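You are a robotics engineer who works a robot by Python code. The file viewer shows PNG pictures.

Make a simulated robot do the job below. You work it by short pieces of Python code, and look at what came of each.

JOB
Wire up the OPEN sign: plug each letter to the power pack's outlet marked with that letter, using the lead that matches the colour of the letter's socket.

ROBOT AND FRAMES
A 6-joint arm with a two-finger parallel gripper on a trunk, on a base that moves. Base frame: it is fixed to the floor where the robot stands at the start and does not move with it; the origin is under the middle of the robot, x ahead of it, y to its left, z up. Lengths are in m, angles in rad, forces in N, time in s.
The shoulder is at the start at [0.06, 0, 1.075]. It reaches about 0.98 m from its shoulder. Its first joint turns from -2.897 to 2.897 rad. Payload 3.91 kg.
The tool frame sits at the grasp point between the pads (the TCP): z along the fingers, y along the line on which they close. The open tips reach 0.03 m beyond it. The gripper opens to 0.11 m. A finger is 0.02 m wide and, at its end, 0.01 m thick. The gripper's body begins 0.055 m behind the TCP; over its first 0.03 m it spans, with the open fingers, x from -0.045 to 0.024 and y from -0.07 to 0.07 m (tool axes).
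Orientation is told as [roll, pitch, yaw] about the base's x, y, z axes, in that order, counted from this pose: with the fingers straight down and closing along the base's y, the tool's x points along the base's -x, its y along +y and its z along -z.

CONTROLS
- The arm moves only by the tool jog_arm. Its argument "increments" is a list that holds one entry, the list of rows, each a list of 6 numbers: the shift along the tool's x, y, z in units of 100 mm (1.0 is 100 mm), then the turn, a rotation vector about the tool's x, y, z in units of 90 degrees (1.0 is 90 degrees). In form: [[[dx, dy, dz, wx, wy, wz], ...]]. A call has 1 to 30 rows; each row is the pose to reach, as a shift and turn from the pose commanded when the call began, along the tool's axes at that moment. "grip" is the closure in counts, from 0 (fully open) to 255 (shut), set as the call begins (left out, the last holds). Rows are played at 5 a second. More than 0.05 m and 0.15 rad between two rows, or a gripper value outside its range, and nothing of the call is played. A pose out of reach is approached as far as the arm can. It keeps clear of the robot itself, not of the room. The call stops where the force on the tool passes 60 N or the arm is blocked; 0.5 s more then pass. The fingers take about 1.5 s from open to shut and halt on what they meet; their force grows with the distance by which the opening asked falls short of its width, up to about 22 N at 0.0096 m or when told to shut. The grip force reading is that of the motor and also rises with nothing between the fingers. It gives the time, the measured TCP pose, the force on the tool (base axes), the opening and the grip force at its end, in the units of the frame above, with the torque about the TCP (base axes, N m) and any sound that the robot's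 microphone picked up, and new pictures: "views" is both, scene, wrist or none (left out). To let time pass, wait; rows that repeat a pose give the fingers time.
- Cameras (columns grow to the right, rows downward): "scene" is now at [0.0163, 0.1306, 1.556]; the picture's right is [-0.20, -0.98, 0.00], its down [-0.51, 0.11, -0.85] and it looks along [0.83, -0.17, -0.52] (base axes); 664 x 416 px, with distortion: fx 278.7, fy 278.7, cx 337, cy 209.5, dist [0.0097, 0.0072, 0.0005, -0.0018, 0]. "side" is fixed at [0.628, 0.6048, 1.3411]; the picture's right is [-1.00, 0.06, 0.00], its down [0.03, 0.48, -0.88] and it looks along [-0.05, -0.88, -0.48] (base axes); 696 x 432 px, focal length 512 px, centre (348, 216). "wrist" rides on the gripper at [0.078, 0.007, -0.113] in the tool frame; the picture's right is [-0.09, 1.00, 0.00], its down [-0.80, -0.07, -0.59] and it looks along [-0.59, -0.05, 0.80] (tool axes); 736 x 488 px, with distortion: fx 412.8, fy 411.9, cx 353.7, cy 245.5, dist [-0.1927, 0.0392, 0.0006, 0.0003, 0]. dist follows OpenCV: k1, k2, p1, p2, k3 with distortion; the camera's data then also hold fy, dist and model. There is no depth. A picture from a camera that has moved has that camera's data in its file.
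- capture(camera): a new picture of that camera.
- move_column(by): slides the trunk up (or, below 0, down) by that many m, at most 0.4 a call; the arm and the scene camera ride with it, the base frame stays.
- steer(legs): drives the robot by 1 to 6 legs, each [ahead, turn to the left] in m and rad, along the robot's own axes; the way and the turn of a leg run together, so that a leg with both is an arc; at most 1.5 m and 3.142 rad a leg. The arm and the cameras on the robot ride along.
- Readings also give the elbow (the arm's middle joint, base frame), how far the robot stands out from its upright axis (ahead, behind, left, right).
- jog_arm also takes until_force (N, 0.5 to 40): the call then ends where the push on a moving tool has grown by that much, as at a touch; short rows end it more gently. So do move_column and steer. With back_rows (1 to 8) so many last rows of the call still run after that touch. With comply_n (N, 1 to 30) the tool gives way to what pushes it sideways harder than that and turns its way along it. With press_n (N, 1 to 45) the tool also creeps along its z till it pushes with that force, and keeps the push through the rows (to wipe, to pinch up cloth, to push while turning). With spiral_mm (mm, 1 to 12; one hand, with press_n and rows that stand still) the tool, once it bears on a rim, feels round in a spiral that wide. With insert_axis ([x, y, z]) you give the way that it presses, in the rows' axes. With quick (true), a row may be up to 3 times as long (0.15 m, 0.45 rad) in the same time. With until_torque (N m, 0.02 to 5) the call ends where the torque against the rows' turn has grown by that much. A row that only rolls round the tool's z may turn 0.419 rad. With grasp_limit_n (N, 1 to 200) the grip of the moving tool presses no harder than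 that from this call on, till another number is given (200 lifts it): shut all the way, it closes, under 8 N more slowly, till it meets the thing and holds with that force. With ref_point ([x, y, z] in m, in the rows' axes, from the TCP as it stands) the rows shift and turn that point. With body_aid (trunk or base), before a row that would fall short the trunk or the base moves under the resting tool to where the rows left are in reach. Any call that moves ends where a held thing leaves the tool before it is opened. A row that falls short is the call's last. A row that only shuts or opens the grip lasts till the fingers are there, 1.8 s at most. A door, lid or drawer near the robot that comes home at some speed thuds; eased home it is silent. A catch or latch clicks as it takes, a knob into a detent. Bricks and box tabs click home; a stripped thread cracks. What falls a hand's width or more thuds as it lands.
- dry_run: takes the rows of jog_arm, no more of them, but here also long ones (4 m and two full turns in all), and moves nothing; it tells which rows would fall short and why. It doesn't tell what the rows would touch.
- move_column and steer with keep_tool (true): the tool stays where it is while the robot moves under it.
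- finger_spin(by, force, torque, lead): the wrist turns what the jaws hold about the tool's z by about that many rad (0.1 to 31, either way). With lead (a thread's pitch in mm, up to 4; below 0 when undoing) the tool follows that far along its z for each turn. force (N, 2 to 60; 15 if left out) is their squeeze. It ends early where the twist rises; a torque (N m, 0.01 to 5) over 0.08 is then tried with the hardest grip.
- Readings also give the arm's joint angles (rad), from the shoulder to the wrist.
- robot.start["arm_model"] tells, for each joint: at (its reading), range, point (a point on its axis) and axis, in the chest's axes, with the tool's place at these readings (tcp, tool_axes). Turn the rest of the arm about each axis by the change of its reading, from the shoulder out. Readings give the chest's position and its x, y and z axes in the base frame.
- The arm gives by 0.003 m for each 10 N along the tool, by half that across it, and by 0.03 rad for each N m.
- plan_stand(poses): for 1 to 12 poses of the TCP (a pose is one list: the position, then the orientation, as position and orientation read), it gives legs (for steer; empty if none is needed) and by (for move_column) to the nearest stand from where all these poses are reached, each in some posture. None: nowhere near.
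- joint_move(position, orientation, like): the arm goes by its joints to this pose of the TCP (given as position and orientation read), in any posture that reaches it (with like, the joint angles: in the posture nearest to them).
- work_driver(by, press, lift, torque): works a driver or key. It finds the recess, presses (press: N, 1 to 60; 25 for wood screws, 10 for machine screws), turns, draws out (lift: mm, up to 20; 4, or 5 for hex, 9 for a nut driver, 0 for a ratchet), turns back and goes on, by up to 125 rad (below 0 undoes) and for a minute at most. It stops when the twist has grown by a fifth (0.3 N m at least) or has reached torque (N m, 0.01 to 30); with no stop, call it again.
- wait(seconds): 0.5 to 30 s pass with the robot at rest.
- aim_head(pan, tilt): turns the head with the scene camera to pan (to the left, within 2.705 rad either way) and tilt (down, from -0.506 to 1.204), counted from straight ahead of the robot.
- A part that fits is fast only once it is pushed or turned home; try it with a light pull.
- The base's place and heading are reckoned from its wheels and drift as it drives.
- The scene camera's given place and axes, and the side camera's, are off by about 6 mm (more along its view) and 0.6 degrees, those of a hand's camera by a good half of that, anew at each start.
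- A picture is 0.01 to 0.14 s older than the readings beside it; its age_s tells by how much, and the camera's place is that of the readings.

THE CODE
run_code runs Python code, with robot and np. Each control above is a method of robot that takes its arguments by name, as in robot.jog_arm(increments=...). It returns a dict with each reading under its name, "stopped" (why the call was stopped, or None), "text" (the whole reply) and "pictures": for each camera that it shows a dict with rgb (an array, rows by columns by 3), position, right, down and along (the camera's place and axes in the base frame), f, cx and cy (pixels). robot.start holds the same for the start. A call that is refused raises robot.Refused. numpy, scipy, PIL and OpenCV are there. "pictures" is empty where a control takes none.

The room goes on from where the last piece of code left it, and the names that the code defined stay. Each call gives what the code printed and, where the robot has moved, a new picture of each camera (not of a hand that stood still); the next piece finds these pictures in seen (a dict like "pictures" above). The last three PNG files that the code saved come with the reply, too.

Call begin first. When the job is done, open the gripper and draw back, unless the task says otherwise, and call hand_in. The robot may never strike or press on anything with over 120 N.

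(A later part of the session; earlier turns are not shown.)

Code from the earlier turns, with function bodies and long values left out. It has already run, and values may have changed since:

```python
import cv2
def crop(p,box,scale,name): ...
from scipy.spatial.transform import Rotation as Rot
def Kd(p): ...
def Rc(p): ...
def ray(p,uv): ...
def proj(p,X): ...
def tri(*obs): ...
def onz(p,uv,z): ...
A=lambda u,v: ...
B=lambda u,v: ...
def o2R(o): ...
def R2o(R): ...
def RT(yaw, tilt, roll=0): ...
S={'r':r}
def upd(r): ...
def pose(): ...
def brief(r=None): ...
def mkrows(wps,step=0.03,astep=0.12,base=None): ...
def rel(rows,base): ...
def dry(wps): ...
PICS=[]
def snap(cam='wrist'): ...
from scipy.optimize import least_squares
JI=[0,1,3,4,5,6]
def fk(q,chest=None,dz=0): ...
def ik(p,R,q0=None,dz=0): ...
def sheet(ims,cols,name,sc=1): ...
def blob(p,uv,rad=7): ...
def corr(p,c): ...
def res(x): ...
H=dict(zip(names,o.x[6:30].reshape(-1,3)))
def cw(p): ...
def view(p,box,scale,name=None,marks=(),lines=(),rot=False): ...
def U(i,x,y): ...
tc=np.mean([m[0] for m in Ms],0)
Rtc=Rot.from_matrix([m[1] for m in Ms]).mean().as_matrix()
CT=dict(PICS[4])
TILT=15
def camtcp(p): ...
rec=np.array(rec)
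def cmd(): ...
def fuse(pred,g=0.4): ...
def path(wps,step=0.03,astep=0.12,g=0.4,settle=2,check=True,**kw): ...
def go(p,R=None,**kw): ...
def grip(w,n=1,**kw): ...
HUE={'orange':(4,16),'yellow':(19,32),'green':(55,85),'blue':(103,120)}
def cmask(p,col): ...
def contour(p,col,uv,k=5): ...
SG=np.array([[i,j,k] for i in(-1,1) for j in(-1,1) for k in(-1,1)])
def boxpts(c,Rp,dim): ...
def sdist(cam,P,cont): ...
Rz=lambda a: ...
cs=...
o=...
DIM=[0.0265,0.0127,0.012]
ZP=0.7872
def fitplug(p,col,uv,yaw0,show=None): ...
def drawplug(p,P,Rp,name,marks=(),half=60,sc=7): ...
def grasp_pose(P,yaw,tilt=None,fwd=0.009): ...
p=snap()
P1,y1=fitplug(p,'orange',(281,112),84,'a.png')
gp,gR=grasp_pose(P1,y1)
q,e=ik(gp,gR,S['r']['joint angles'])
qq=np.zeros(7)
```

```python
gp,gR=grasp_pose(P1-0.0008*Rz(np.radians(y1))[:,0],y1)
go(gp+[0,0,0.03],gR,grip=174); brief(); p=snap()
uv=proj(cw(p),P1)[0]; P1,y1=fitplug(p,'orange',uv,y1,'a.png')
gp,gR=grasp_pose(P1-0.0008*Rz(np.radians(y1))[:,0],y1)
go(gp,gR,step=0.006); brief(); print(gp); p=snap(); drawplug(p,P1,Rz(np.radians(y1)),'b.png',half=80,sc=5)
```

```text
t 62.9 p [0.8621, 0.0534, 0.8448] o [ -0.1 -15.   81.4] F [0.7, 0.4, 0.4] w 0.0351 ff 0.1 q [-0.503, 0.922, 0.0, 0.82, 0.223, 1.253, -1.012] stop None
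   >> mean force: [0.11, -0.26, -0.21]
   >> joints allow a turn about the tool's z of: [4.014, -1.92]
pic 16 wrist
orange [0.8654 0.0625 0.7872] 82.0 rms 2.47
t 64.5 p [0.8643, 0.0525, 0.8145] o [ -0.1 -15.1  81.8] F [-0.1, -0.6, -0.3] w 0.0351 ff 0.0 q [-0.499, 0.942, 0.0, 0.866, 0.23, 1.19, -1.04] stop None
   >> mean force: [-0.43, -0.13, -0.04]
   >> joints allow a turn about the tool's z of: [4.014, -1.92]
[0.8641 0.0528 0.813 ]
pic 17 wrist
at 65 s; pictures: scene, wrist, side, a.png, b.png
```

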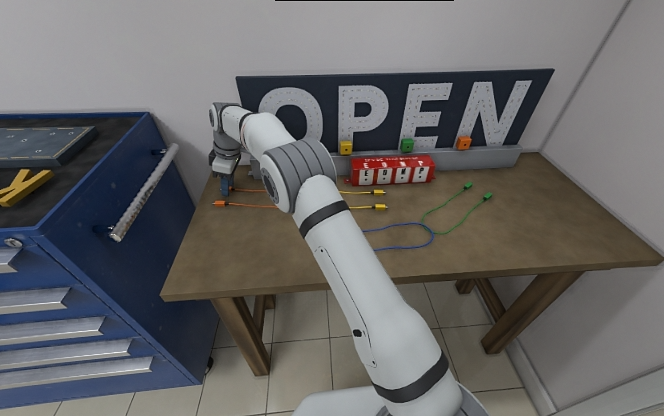

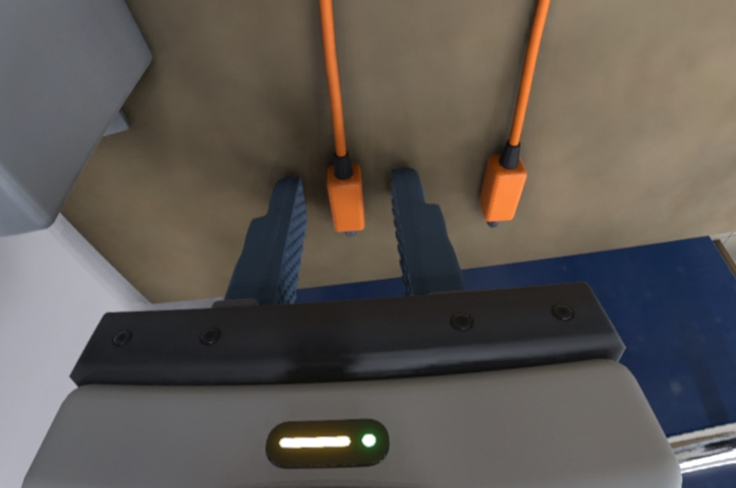

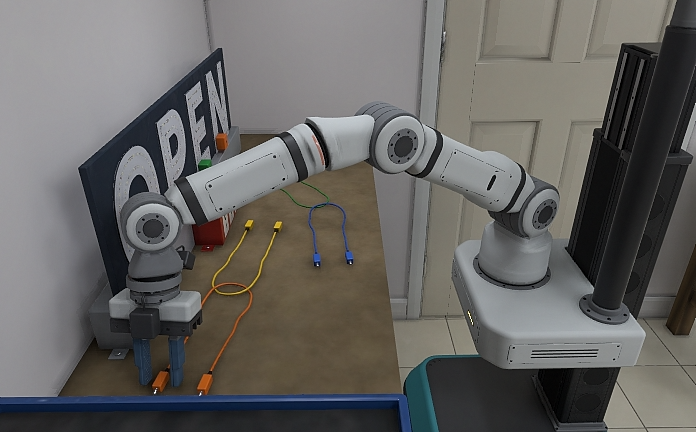

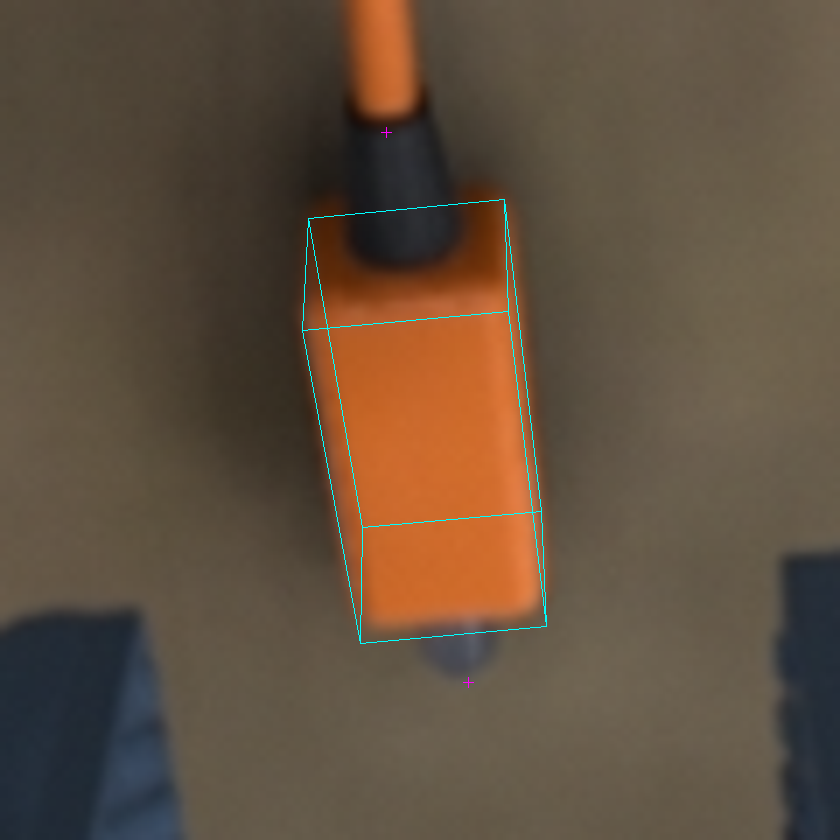

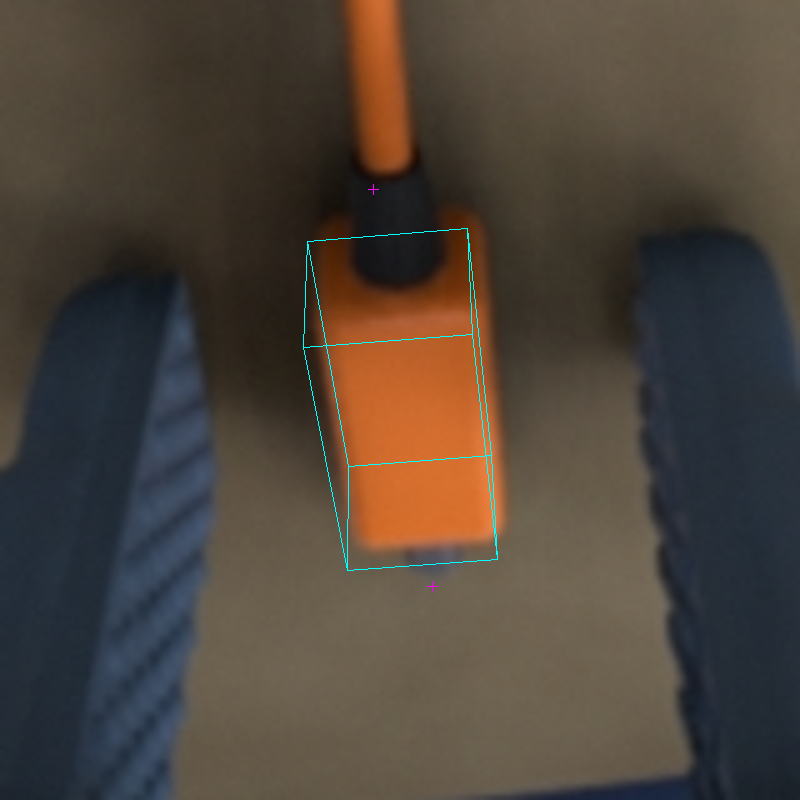

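```python
ZP=0.7867
d=Rz(np.radians(y1))[:,0]
go(cmd()[0]-0.0012*d+[0,0,-0.0008]); brief()
grip(0); brief(); grip(0,3); brief(); p=snap(); G0=pose()
view(p,(266,120,426,280),5,'a.png')
go(cmd()[0]+[0,0,0.03]-0.01*d,step=0.01); brief(); p=snap()
view(p,(266,120,426,280),5,'b.png')
```

```text
t 65.2 p [0.8645, 0.0532, 0.811] o [ -0.1 -15.1  81.8] F [-0.7, 0.8, 0.4] w 0.0351 ff 0.1 q [-0.497, 0.942, 0.0, 0.871, 0.232, 1.187, -1.042] stop None
   >> mean force: [0.48, -0.19, -0.22]
   >> joints allow a turn about the tool's z of: [4.014, -1.92]
t 66.2 p [0.8645, 0.0532, 0.811] o [ -0.1 -15.1  81.8] F [-1.1, 0.6, 0.9] w 0.0121 ff 22.3 q [-0.497, 0.942, 0.0, 0.869, 0.232, 1.189, -1.042] stop None
   >> mean force: [-0.56, -0.13, 0.34]
   >> joints allow a turn about the tool's z of: [4.014, -1.92]
t 66.9 p [0.8645, 0.0532, 0.811] o [ -0.1 -15.1  81.8] F [-0.3, 1.0, 1.2] w 0.0121 ff 22.2 q [-0.497, 0.942, 0.0, 0.869, 0.232, 1.189, -1.042] stop None
   >> mean force: [-0.27, 0.37, 0.86]
   >> joints allow a turn about the tool's z of: [4.014, -1.92]
pic 18 wrist
t 68.2 p [0.8634, 0.0418, 0.84] o [ -0.1 -15.1  81.8] F [-0.1, 0.1, -0.1] w 0.0121 ff 21.7 q [-0.485, 0.909, 0.0, 0.855, 0.229, 1.239, -1.044] stop None
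   >> mean force: [-0.02, 0.09, 0.25]
   >> joints allow a turn about the tool's z of: [4.014, -1.92]
pic 19 wrist
at 68 s; pictures: scene, wrist, side, a.png, b.png
```

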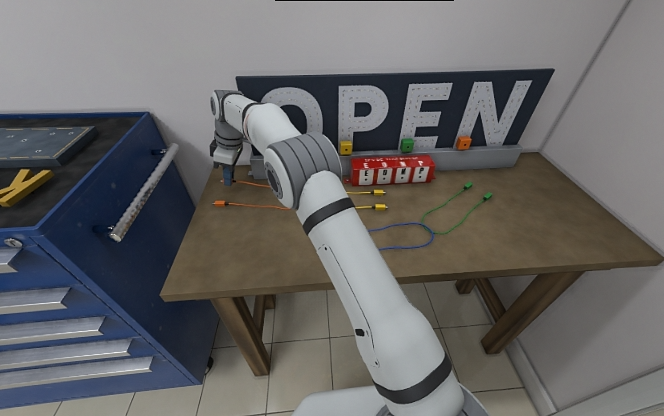

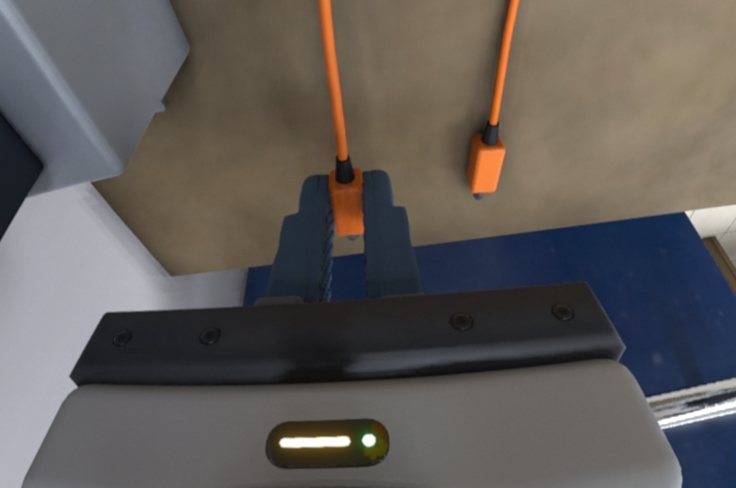

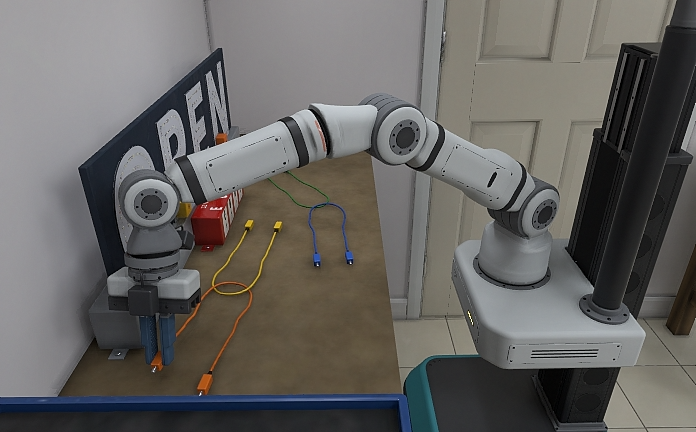

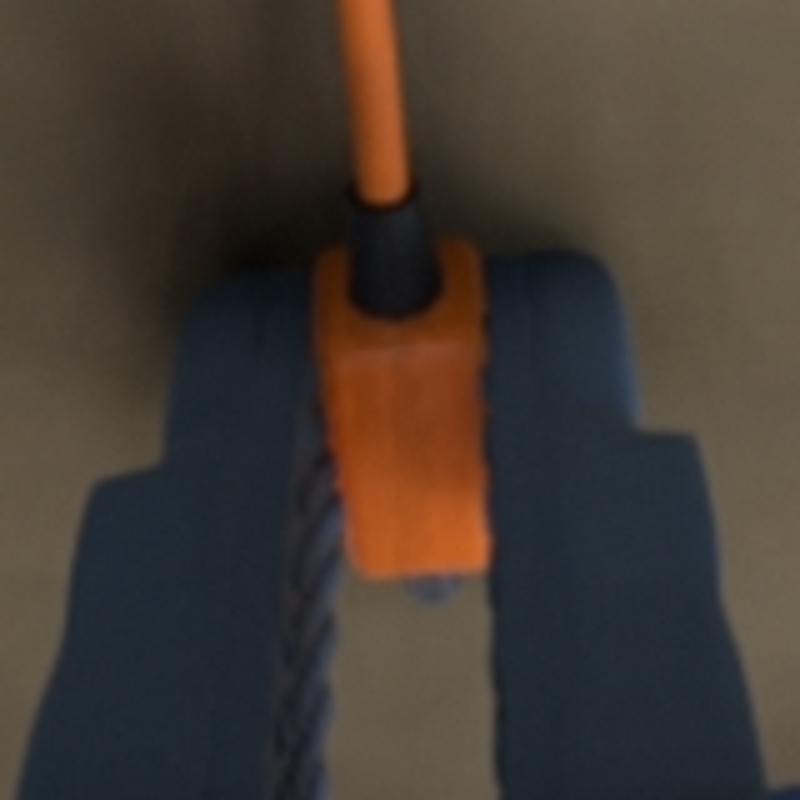

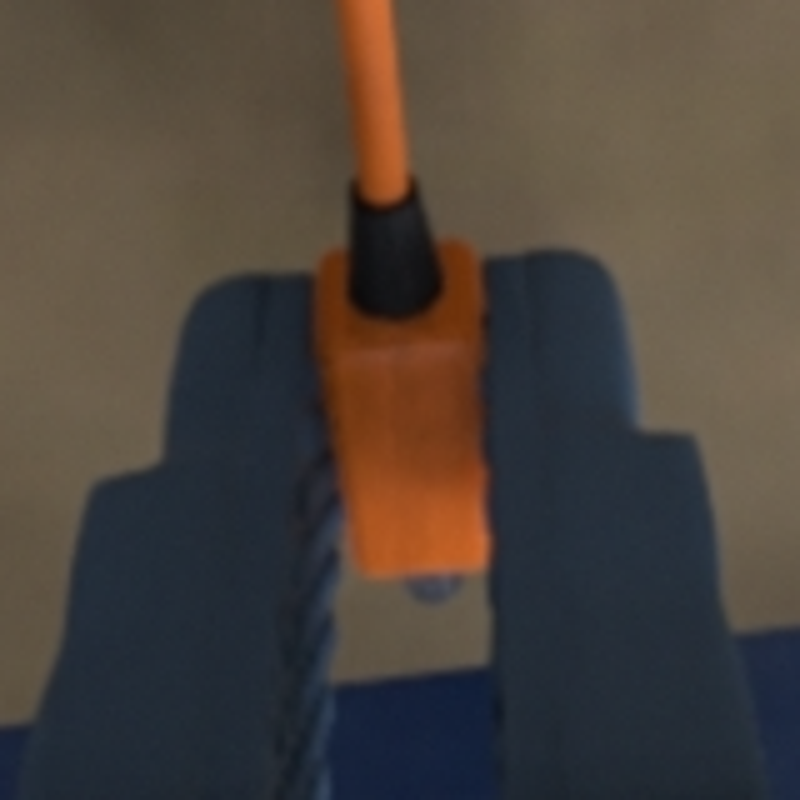

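```python
def levelcam(tilt=None):
    Rw=RT(0,tilt or TILT); c=dict(CT); c['position']=Rw@tc; c['right'],c['down'],c['along']=(Rw@Rtc).T; return c
LC=levelcam()
V=lambda x,y:(266+x/5-.5,120+y/5-.5)
zc=ZP-0.812
print('junction',onz(LC,V(383,200),zc),'front top',onz(LC,V(425,576),zc+0.0065),'rear top',onz(LC,V(405,345),zc+0.0065),'rear bot',onz(LC,V(395,243),zc-0.0065),'pin',onz(LC,V(432,600),zc+0.0022))
YAW=-2.83
path([((0.82,0.0,0.88),RT(60,TILT)),((0.79,-0.10,0.91),RT(10,TILT)),((0.785,-0.27,0.91),RT(YAW,TILT))],step=0.02,astep=0.1); brief()
```

```text
junction [-0.0137  0.0003 -0.0253] front top [ 0.0221  0.     -0.0188] rear top [-0.005   0.0009 -0.0188] rear bot [-0.0038  0.0002 -0.0318] pin [ 0.0307 -0.     -0.0231]
t 73.2 p [0.7853, -0.2715, 0.9109] o [ -0.3 -15.   -2.7] F [1.1, 0.3, -0.2] w 0.0121 ff 21.4 q [-0.134, 0.326, 0.0, 1.658, -0.054, 0.897, 0.171] stop None
   >> mean force: [0.2, -0.77, -0.09]
   >> joints allow a turn about the tool's z of: [2.793, -3.142]
at 73 s; pictures: scene, wrist, side
```

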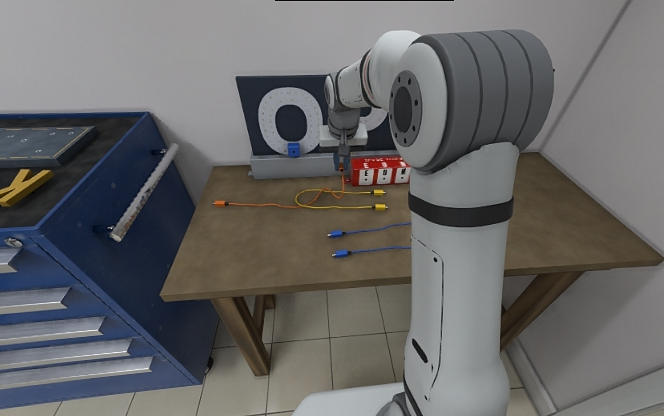

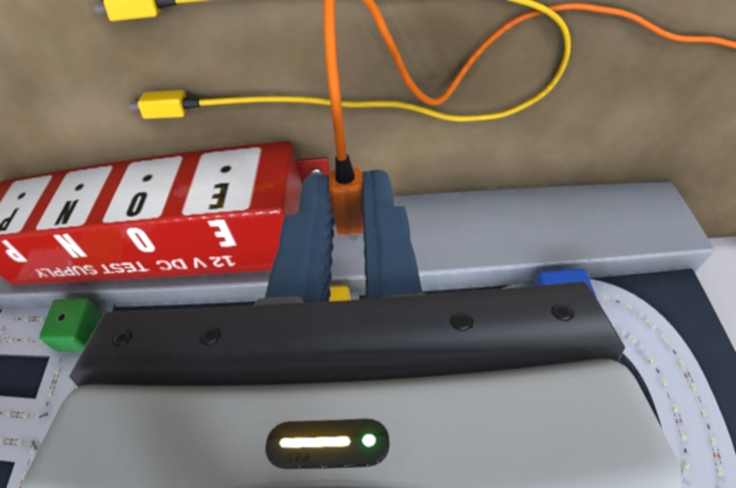

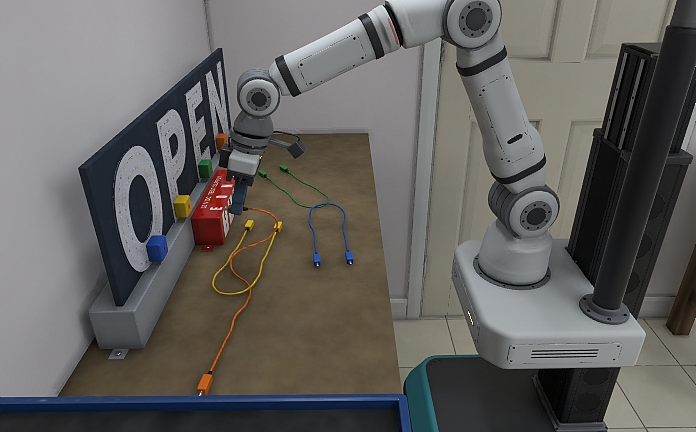

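```python
nv=Rz(np.radians(YAW))[:,0]; lv=Rz(np.radians(YAW))[:,1]; RI=RT(YAW,TILT)
TIP=np.array([0.032,0.0,-0.0253])
def tcp_for(h,gap,tip=None,yaw=None):
    tip=TIP if tip is None else tip
    return h-nv*gap-Rz(np.radians(YAW if yaw is None else yaw))@tip
t=tcp_for(H['pN'],0.012)
path([((0.785,-0.40,0.89),RI),((t[0],t[1],0.865),RI),(t,RI)],step=0.015); brief(); print(t)
def aimview(name,h,tip=None,sc=5):
    p=snap(); tip=TIP if tip is None else tip
    pr=blob(p,proj(cw(p),h)[0],6)
    LC=levelcam()
    line=[proj(LC,tip+[g,0,0])[0] for g in (0,0.012)]
    print('hole pred',proj(cw(p),h)[0],'seen',np.round(pr,1),'axis',line)
    view(p,(276,170,426,300),sc,name,marks=line); return p
p=aimview('a.png',H['pN'])
ps=snap('side'); view(ps,(190,150,310,270),7,'b.png')
```

```text
t 77.1 p [0.7821, -0.4644, 0.8321] o [  0.2 -15.1  -2.9] F [-0.3, 0.1, -0.1] w 0.0121 ff 21.5 q [0.239, 0.442, 0.0, 1.717, 0.094, 0.73, -0.29] stop None
   >> mean force: [0.0, -0.06, -0.45]
   >> joints allow a turn about the tool's z of: [3.316, -2.618]
[ 0.7836 -0.4644  0.831 ]
pic 20 wrist
hole pred [354.0064 253.3447] seen [353.8 254.4] axis [array([352.1393, 237.4588]), array([354.3245, 253.3239])]
pic 21 side
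at 77 s; pictures: scene, wrist, side, a.png, b.png
```

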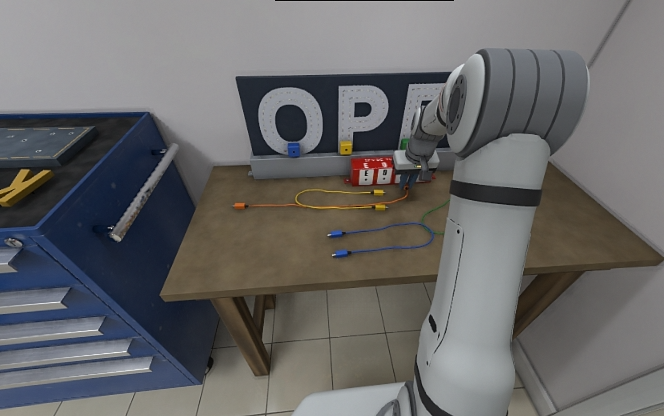

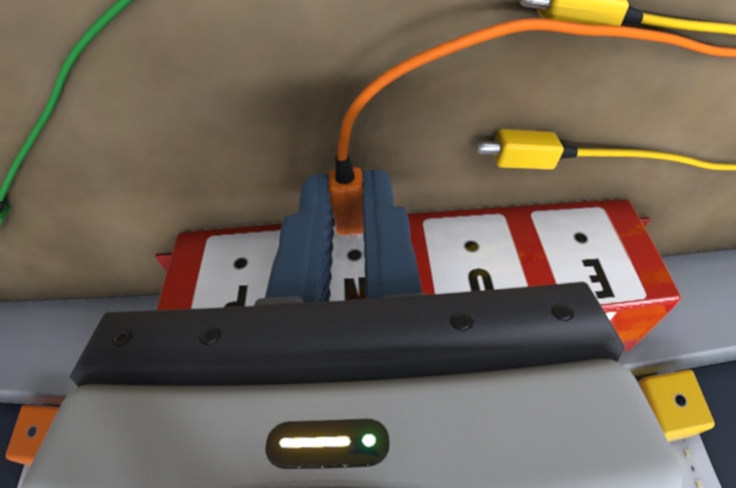

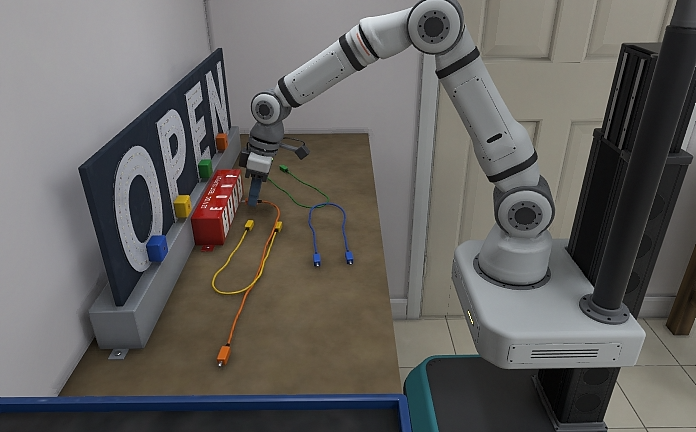

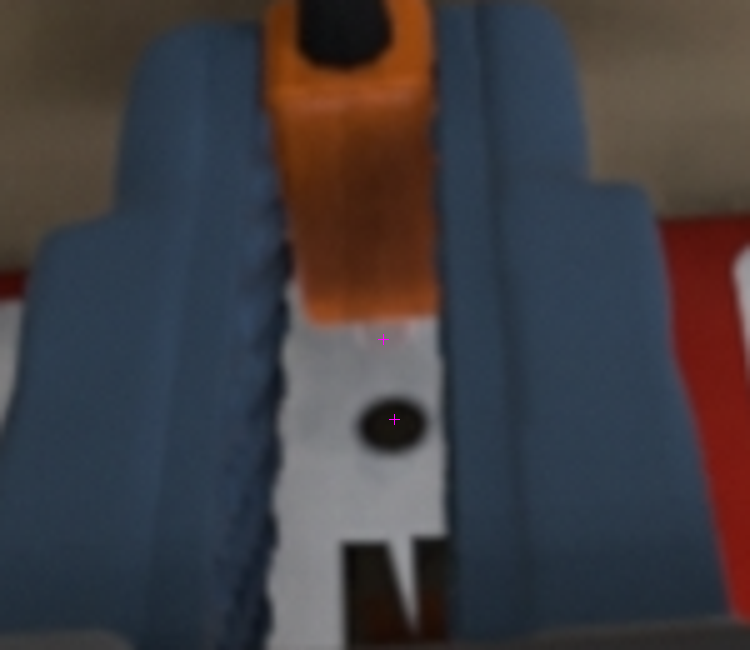

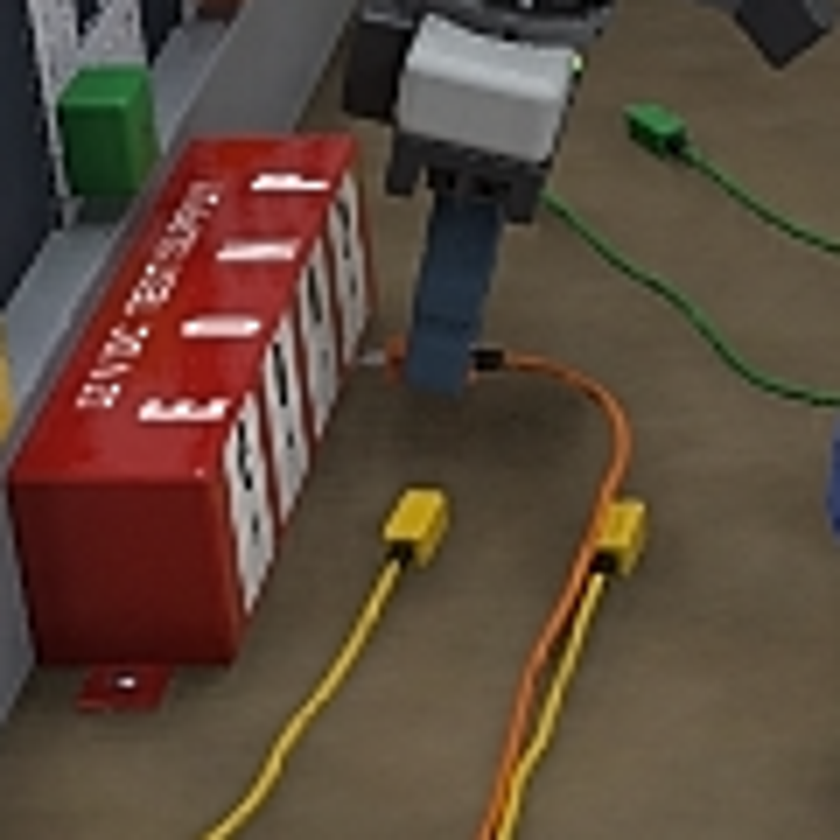

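```python
def depth(h,tip=None):
    tip=TIP if tip is None else tip
    p,R=pose(); a=fk(S['r']['joint angles'])[0]
    e=p+R@RT(0,TILT).T@tip-h
    return np.round(np.array([e@nv,e@lv,e[2]])*1000,1)
def mf(n=4):
    r=upd(robot.jog_arm(increments=[[[0]*6]*n])); return r
def show(h):
    r=S['r']; extra=[l for l in r['text'].split('\n') if not any(l.startswith(k) for k in ['clock','position','orientation','ft_','width','finger_force','joint','elbow','trunk travel','robot x','stands out','chest','head pan'])]
    print('depth',depth(h),'F',r['ft_force'],'T',r['ft_torque'],'w',r['width'],extra)
h=H['pN']
t0=cmd()[0]+[0,0,0.0003]
go(t0+nv*0.007,step=0.004); show(h)
go(t0+nv*0.024,step=0.001,until_force=5,g=0,settle=0); show(h)
mf(); show(h)
p=snap(); view(p,(276,170,426,300),5,'a.png'); ps=snap('side'); view(ps,(210,170,290,230),10,'b.png')
```

```text
depth [-5.8  0.6 -0.9] F [-0.3, -0.3, 0.5] T [-0.03, 0.0, 0.01] w 0.0121 ['mean force: [0.26, -0.17, 0.3]']
STOPPED stopped in row 12: the force on the tool changed by as much as was asked; the commanded pose now lies on the row's line, as far along as the tool got
depth [ 3.3 -0.2  0.5] F [0.8, -2.6, -0.1] T [-0.04, -0.01, -0.09] w 0.0121 ["stopped in row 12: the force on the tool changed by as much as was asked; the commanded pose now lies on the row's line, as far along as the tool got"]
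depth [ 3.2 -0.2  0.4] F [-0.6, -2.9, -0.4] T [-0.05, 0.06, -0.07] w 0.0121 ['mean force: [-0.55, -2.75, -0.77]']
pic 22 wrist
pic 23 side
at 82 s; pictures: scene, wrist, side, a.png, b.png
```

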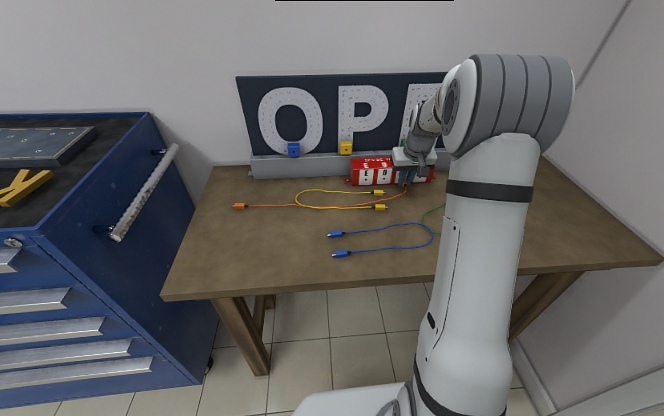

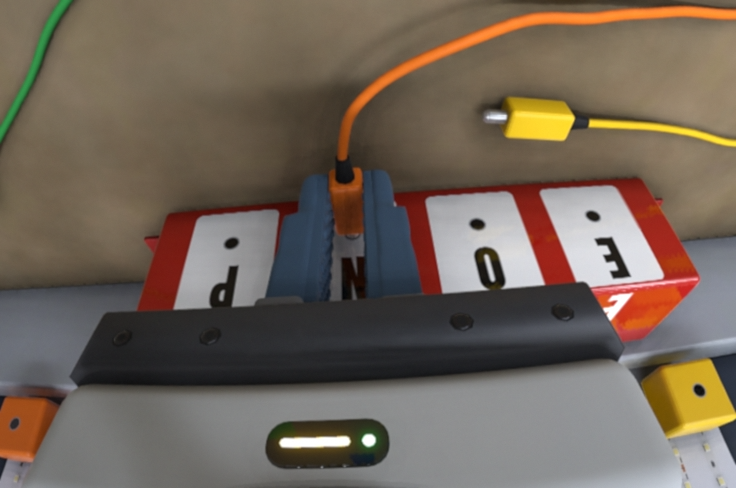

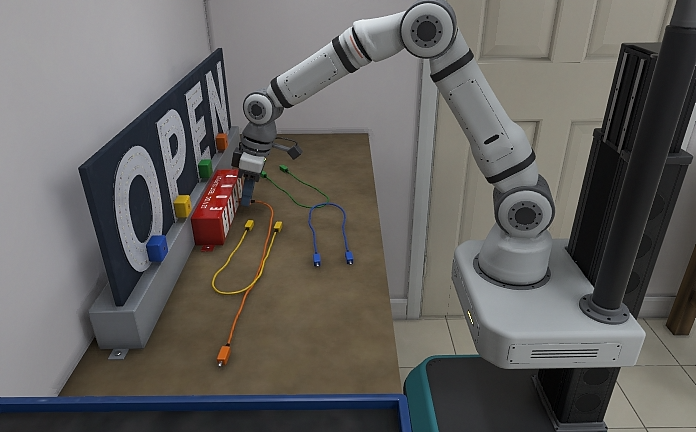

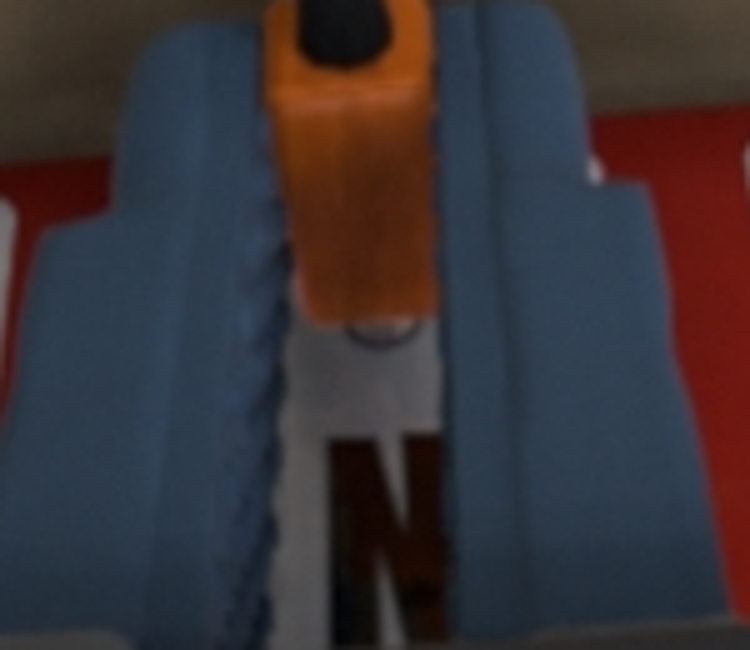

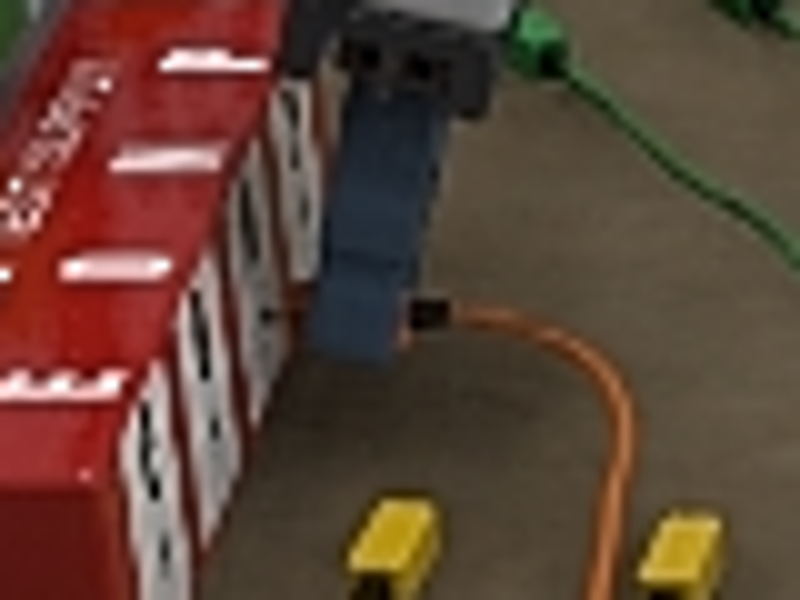

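```python
t0=cmd()[0]-lv*0.0005
go(t0,g=0,settle=3); show(h)
for i in range(6):
    r=go(t0+nv*0.0015*(i+1),step=0.001,until_force=18,g=0,settle=3,check=False); show(h)
    if r['stopped'] or -np.array(r['ft_force'])@nv>15: break
p=snap(); view(p,(276,170,426,300),5,'a.png'); ps=snap('side'); view(ps,(210,170,290,230),10,'b.png')
```

```text
depth [ 3.3 -0.2  0.4] F [-0.8, -0.8, -1.9] T [-0.01, 0.05, -0.05] w 0.0121 ['mean force: [-0.42, -0.44, -1.71]']
depth [ 3.1 -0.3  0.3] F [-2.8, 0.1, -1.5] T [0.0, 0.11, 0.01] w 0.0121 ['mean force: [-2.98, -0.05, -1.52]']
depth [ 3.3 -0.2  0.3] F [-5.6, 0.7, 0.9] T [0.02, 0.12, 0.01] w 0.0121 ['mean force: [-5.57, 0.35, 0.05]']
depth [ 4.4 -0.1  0.1] F [-9.4, -1.3, -1.7] T [0.0, 0.25, -0.06] w 0.0121 ['mean force: [-8.36, -0.95, -2.35]']
depth [ 4.8 -0.7  0.1] F [-11.0, 0.1, -2.1] T [-0.02, 0.35, -0.04] w 0.0121 ['mean force: [-12.45, -0.73, -2.22]']
depth [ 7.8 -1.2 -0.9] F [-8.4, 0.7, -1.7] T [0.02, 0.2, -0.01] w 0.0121 ['mean force: [-8.9, 1.33, -0.73]']
depth [ 8.6  0.2 -0.2] F [-8.9, -0.8, -1.4] T [0.0, 0.24, -0.02] w 0.0121 ['mean force: [-9.65, -0.37, -1.49]', 'heard: snap']
pic 24 wrist
pic 25 side
at 90 s; pictures: scene, wrist, side, a.png, b.png
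```

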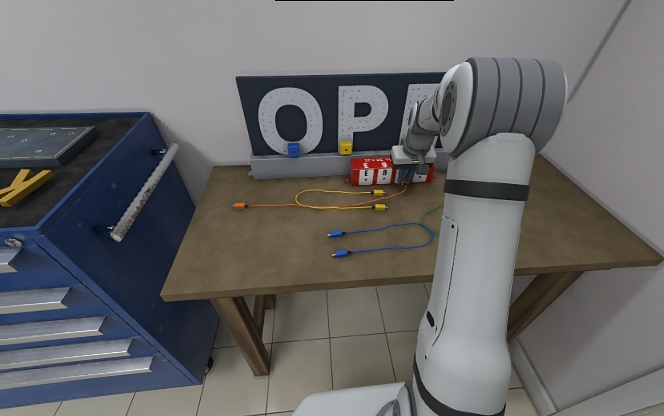

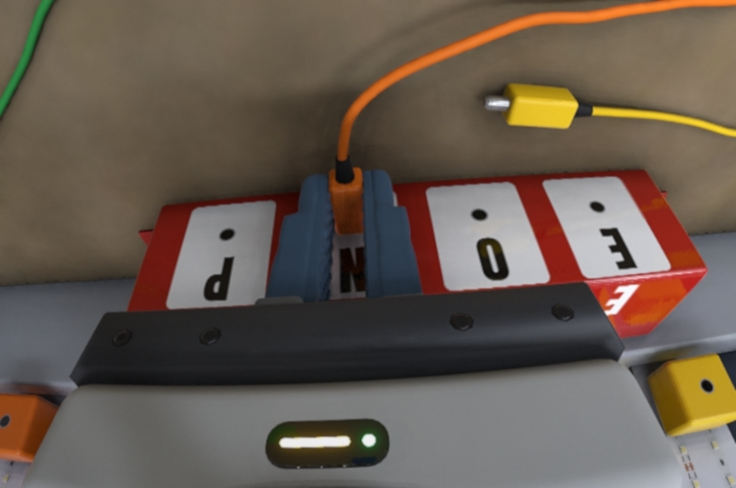

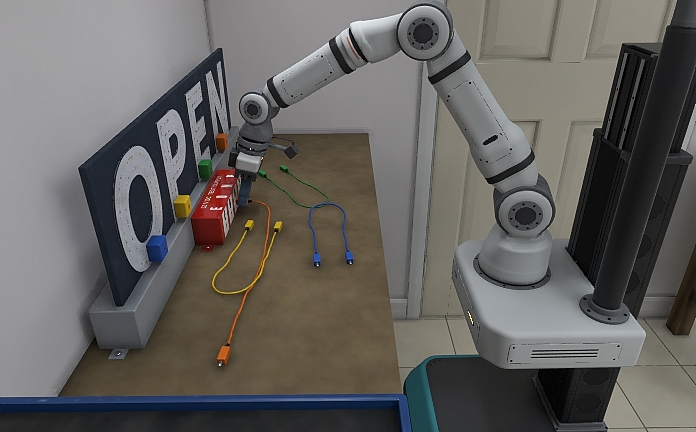

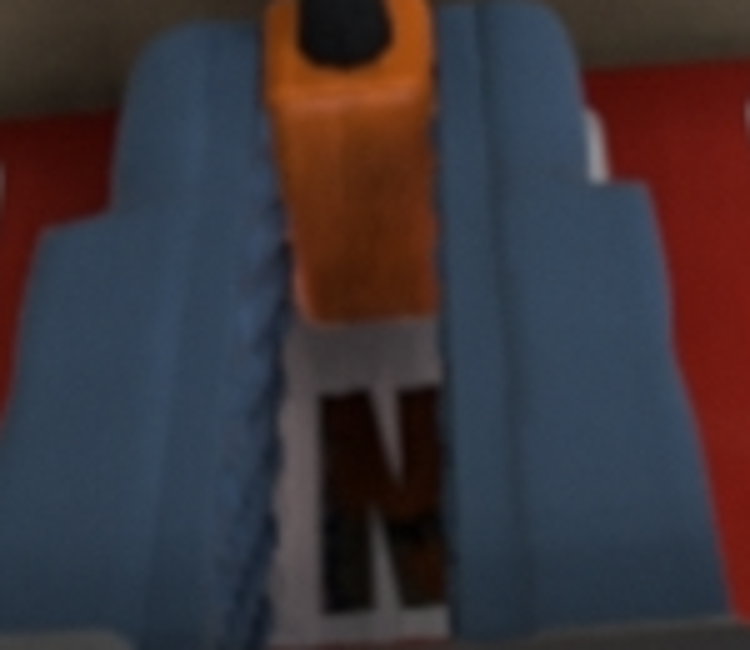

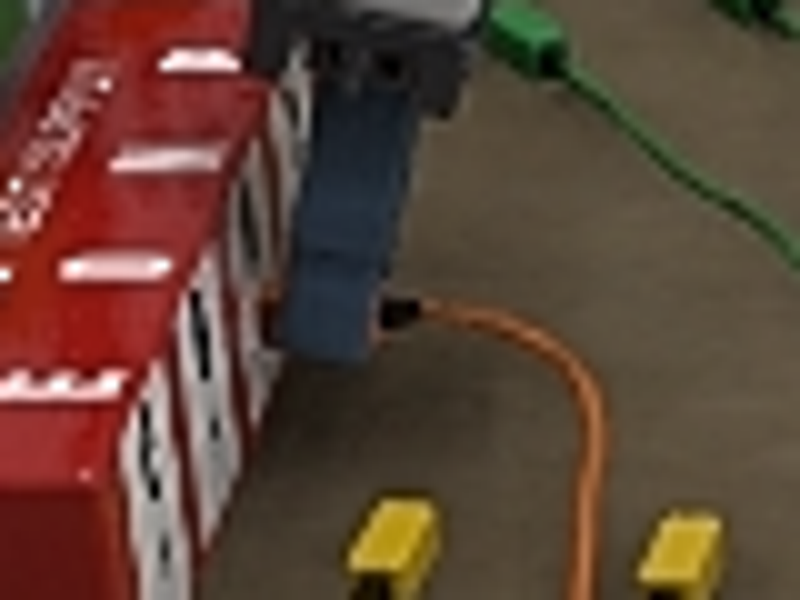

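```python
t0=cmd()[0]
for i in range(3):
    r=go(t0+nv*0.0012*(i+1),step=0.001,g=0,settle=3,check=False); show(h)
    if -np.array(r['ft_force'])@nv>17: break
def meanF():
    import re
    m=re.search(r'mean force: \[(.*?)\]',S['r']['text']); return np.array(eval(m.group(1))) if m else np.array(S['r']['ft_force'])
for i in range(8):
    f=meanF()@nv
    if f>2: break
    st=np.clip((2.8-f)*0.00033,0.0004,0.003)
    go(cmd()[0]-nv*st,step=0.0015,g=0,settle=4,check=False); show(h)
```

```text
depth [ 8.6  0.2 -0.2] F [-9.8, -0.9, -1.6] T [0.01, 0.28, -0.02] w 0.0121 ['mean force: [-9.32, -0.73, -1.25]']
depth [ 8.7  0.3 -0.3] F [-14.2, -0.3, -0.1] T [0.0, 0.3, -0.02] w 0.0121 ['mean force: [-14.2, -0.33, 0.44]']
depth [ 8.7  0.4 -0.3] F [-16.9, 1.7, -1.1] T [0.06, 0.34, 0.03] w 0.0121 ['mean force: [-16.5, 1.96, -1.31]']
depth [ 8.7  0.3 -0.3] F [-8.1, 0.4, -4.1] T [0.05, 0.25, 0.0] w 0.0121 ['mean force: [-8.44, 1.05, -3.61]']
depth [ 8.6  0.5 -0.3] F [-2.0, 0.9, -3.2] T [0.04, 0.14, -0.05] w 0.0121 ['mean force: [-3.29, 0.43, -2.21]']
depth [ 8.7  0.3 -0.2] F [4.0, -1.4, -3.3] T [-0.04, -0.01, 0.01] w 0.0121 ['mean force: [3.71, -0.71, -2.92]']
at 98 s; pictures: scene, wrist, side
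```

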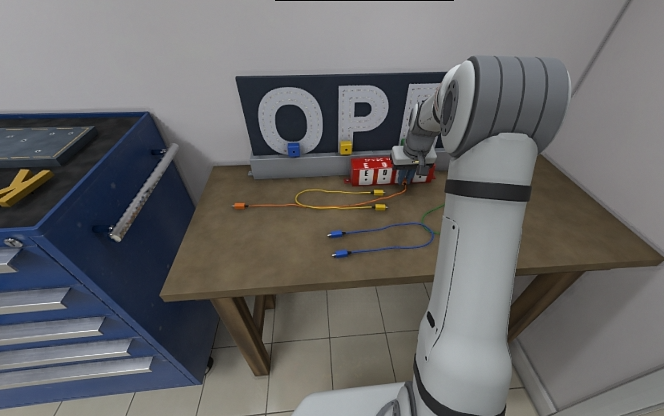

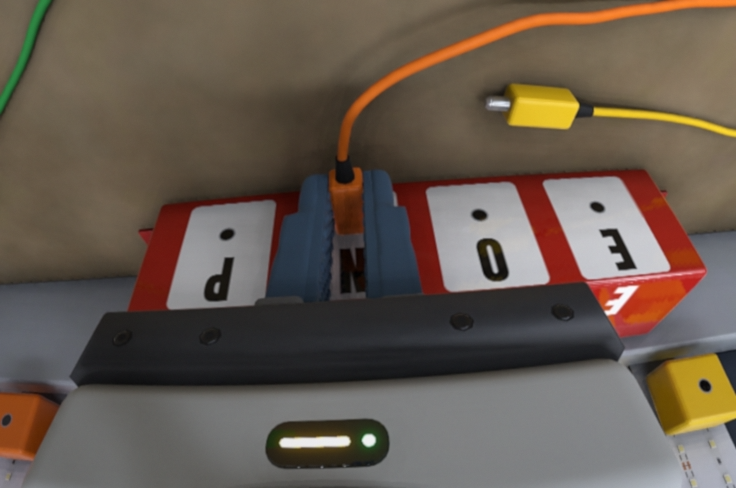

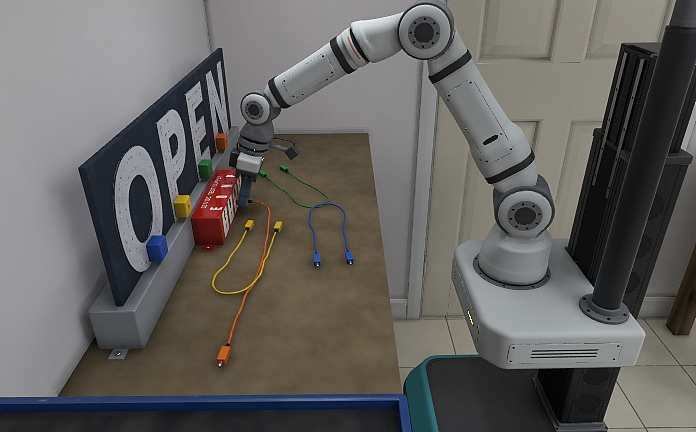

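```python
def release(w=0.03,up=0.05):
    f=meanF(); dv=f*0.00025
    go(cmd()[0]+np.clip(dv,-0.003,0.003),step=0.002,g=0,settle=3,check=False); print('before release',meanF())
    grip(w); grip(w,2); print('width',S['r']['width'],meanF()); S['cmd']=pose()
    p,R=cmd(); go(p+[0,0,up]-nv*0.012,step=0.008); print([l for l in S['r']['text'].split('\n') if 'heard' in l])
release()
go((0.76,-0.40,0.93),RT(-40,TILT),grip=0); p=snap()
ps=snap('side'); view(ps,(180,150,330,320),6,'b.png')
```

```text
before release [ 1.64 -0.08  0.13]
width 0.0297 [0.09 0.11 0.22]
[]
pic 26 wrist
pic 27 side
at 104 s; pictures: scene, wrist, side, b.png
```

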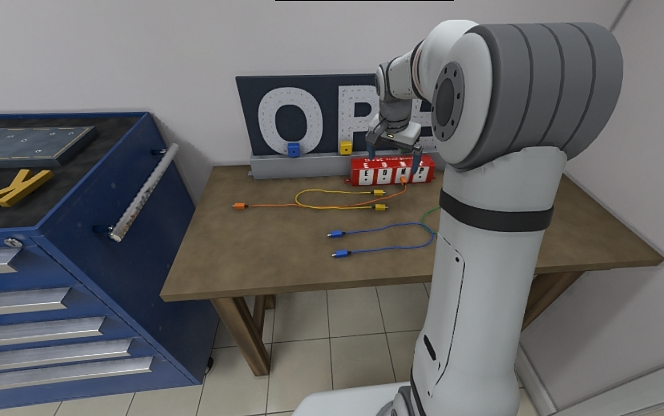

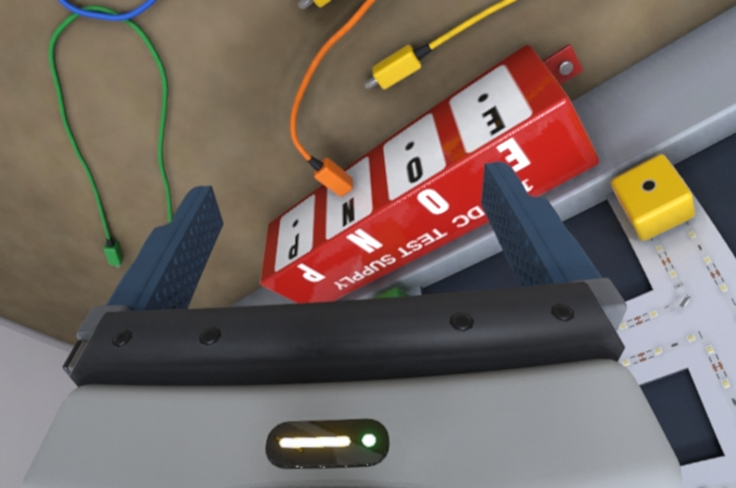

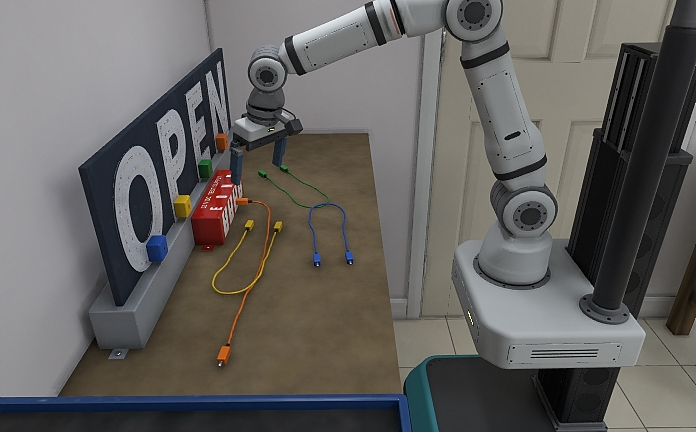

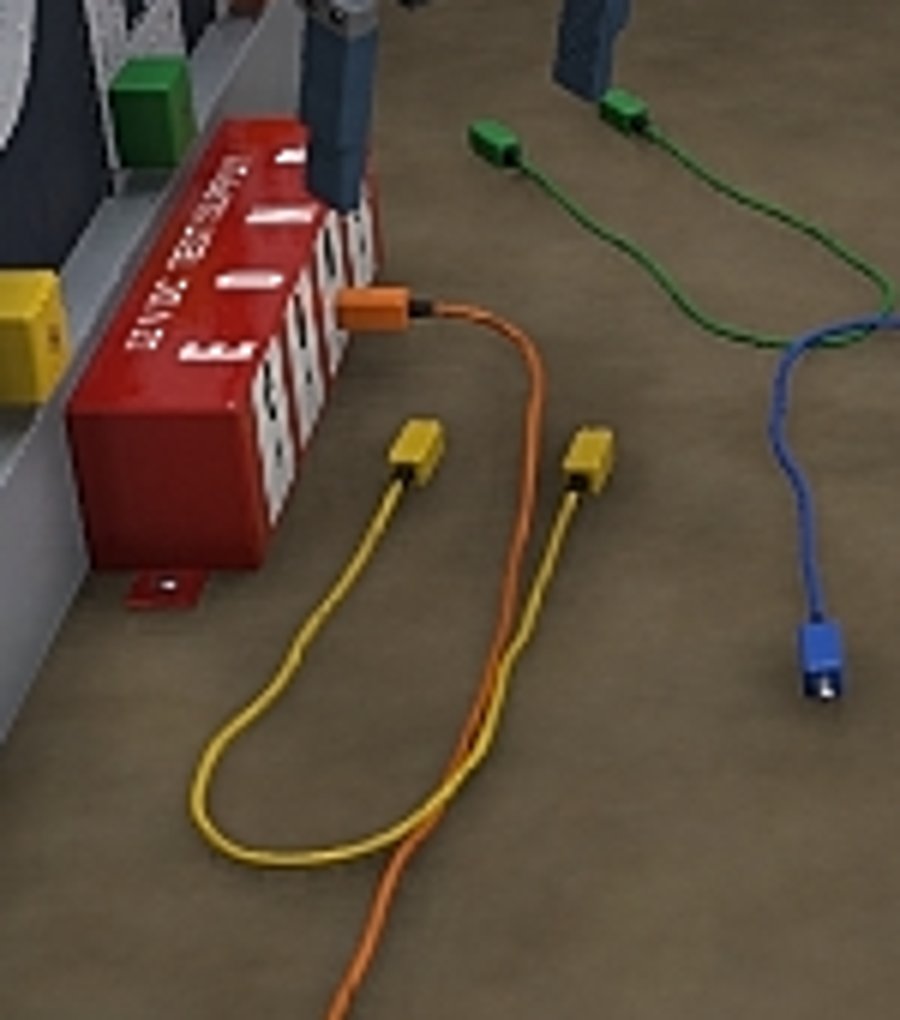

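```python
def approach(col,P,yaw,w=0.028,hs=(0.07,0.03),bias=0.0025):
    c=int(round(255*(1-w/0.11)))
    for i,hh in enumerate(hs):
        gp,gR=grasp_pose(P,yaw); go(gp+[0,0,hh],gR,grip=c,step=0.02,astep=0.1); p=snap()
        uv=proj(cw(p),P+[0,0,0.002])[0]; P,yaw=fitplug(p,col,uv,yaw,'a.png')
    gp,gR=grasp_pose(P-bias*Rz(np.radians(yaw))[:,0],yaw); gp[2]-=0.0005
    go(gp,gR,step=0.006); brief(); p=snap(); view(p,(266,120,426,280),5,'b.png'); return P,yaw
Py,yy=fitplug(PICS[26],'yellow',(396,66),-100)
Py,yy=approach('yellow',Py,yy)
```

```text
yellow [ 0.7908 -0.3841  0.7867] -99.7 rms 0.6
pic 28 wrist
yellow [ 0.7899 -0.3859  0.7867] -98.5 rms 1.82
pic 29 wrist
yellow [ 0.7906 -0.3846  0.7867] -98.2 rms 2.74
t 109.0 p [0.7916, -0.372, 0.8119] o [ -0.1 -15.  -97.9] F [0.2, 0.2, -0.3] w 0.0278 ff 0.0 q [-0.031, 0.574, 0.0, 1.548, -0.295, 1.072, 1.852] stop None
   >> mean force: [0.09, 0.1, 0.31]
   >> joints allow a turn about the tool's z of: [1.047, -4.712]
pic 30 wrist
at 109 s; pictures: scene, wrist, side, a.png, b.png
```

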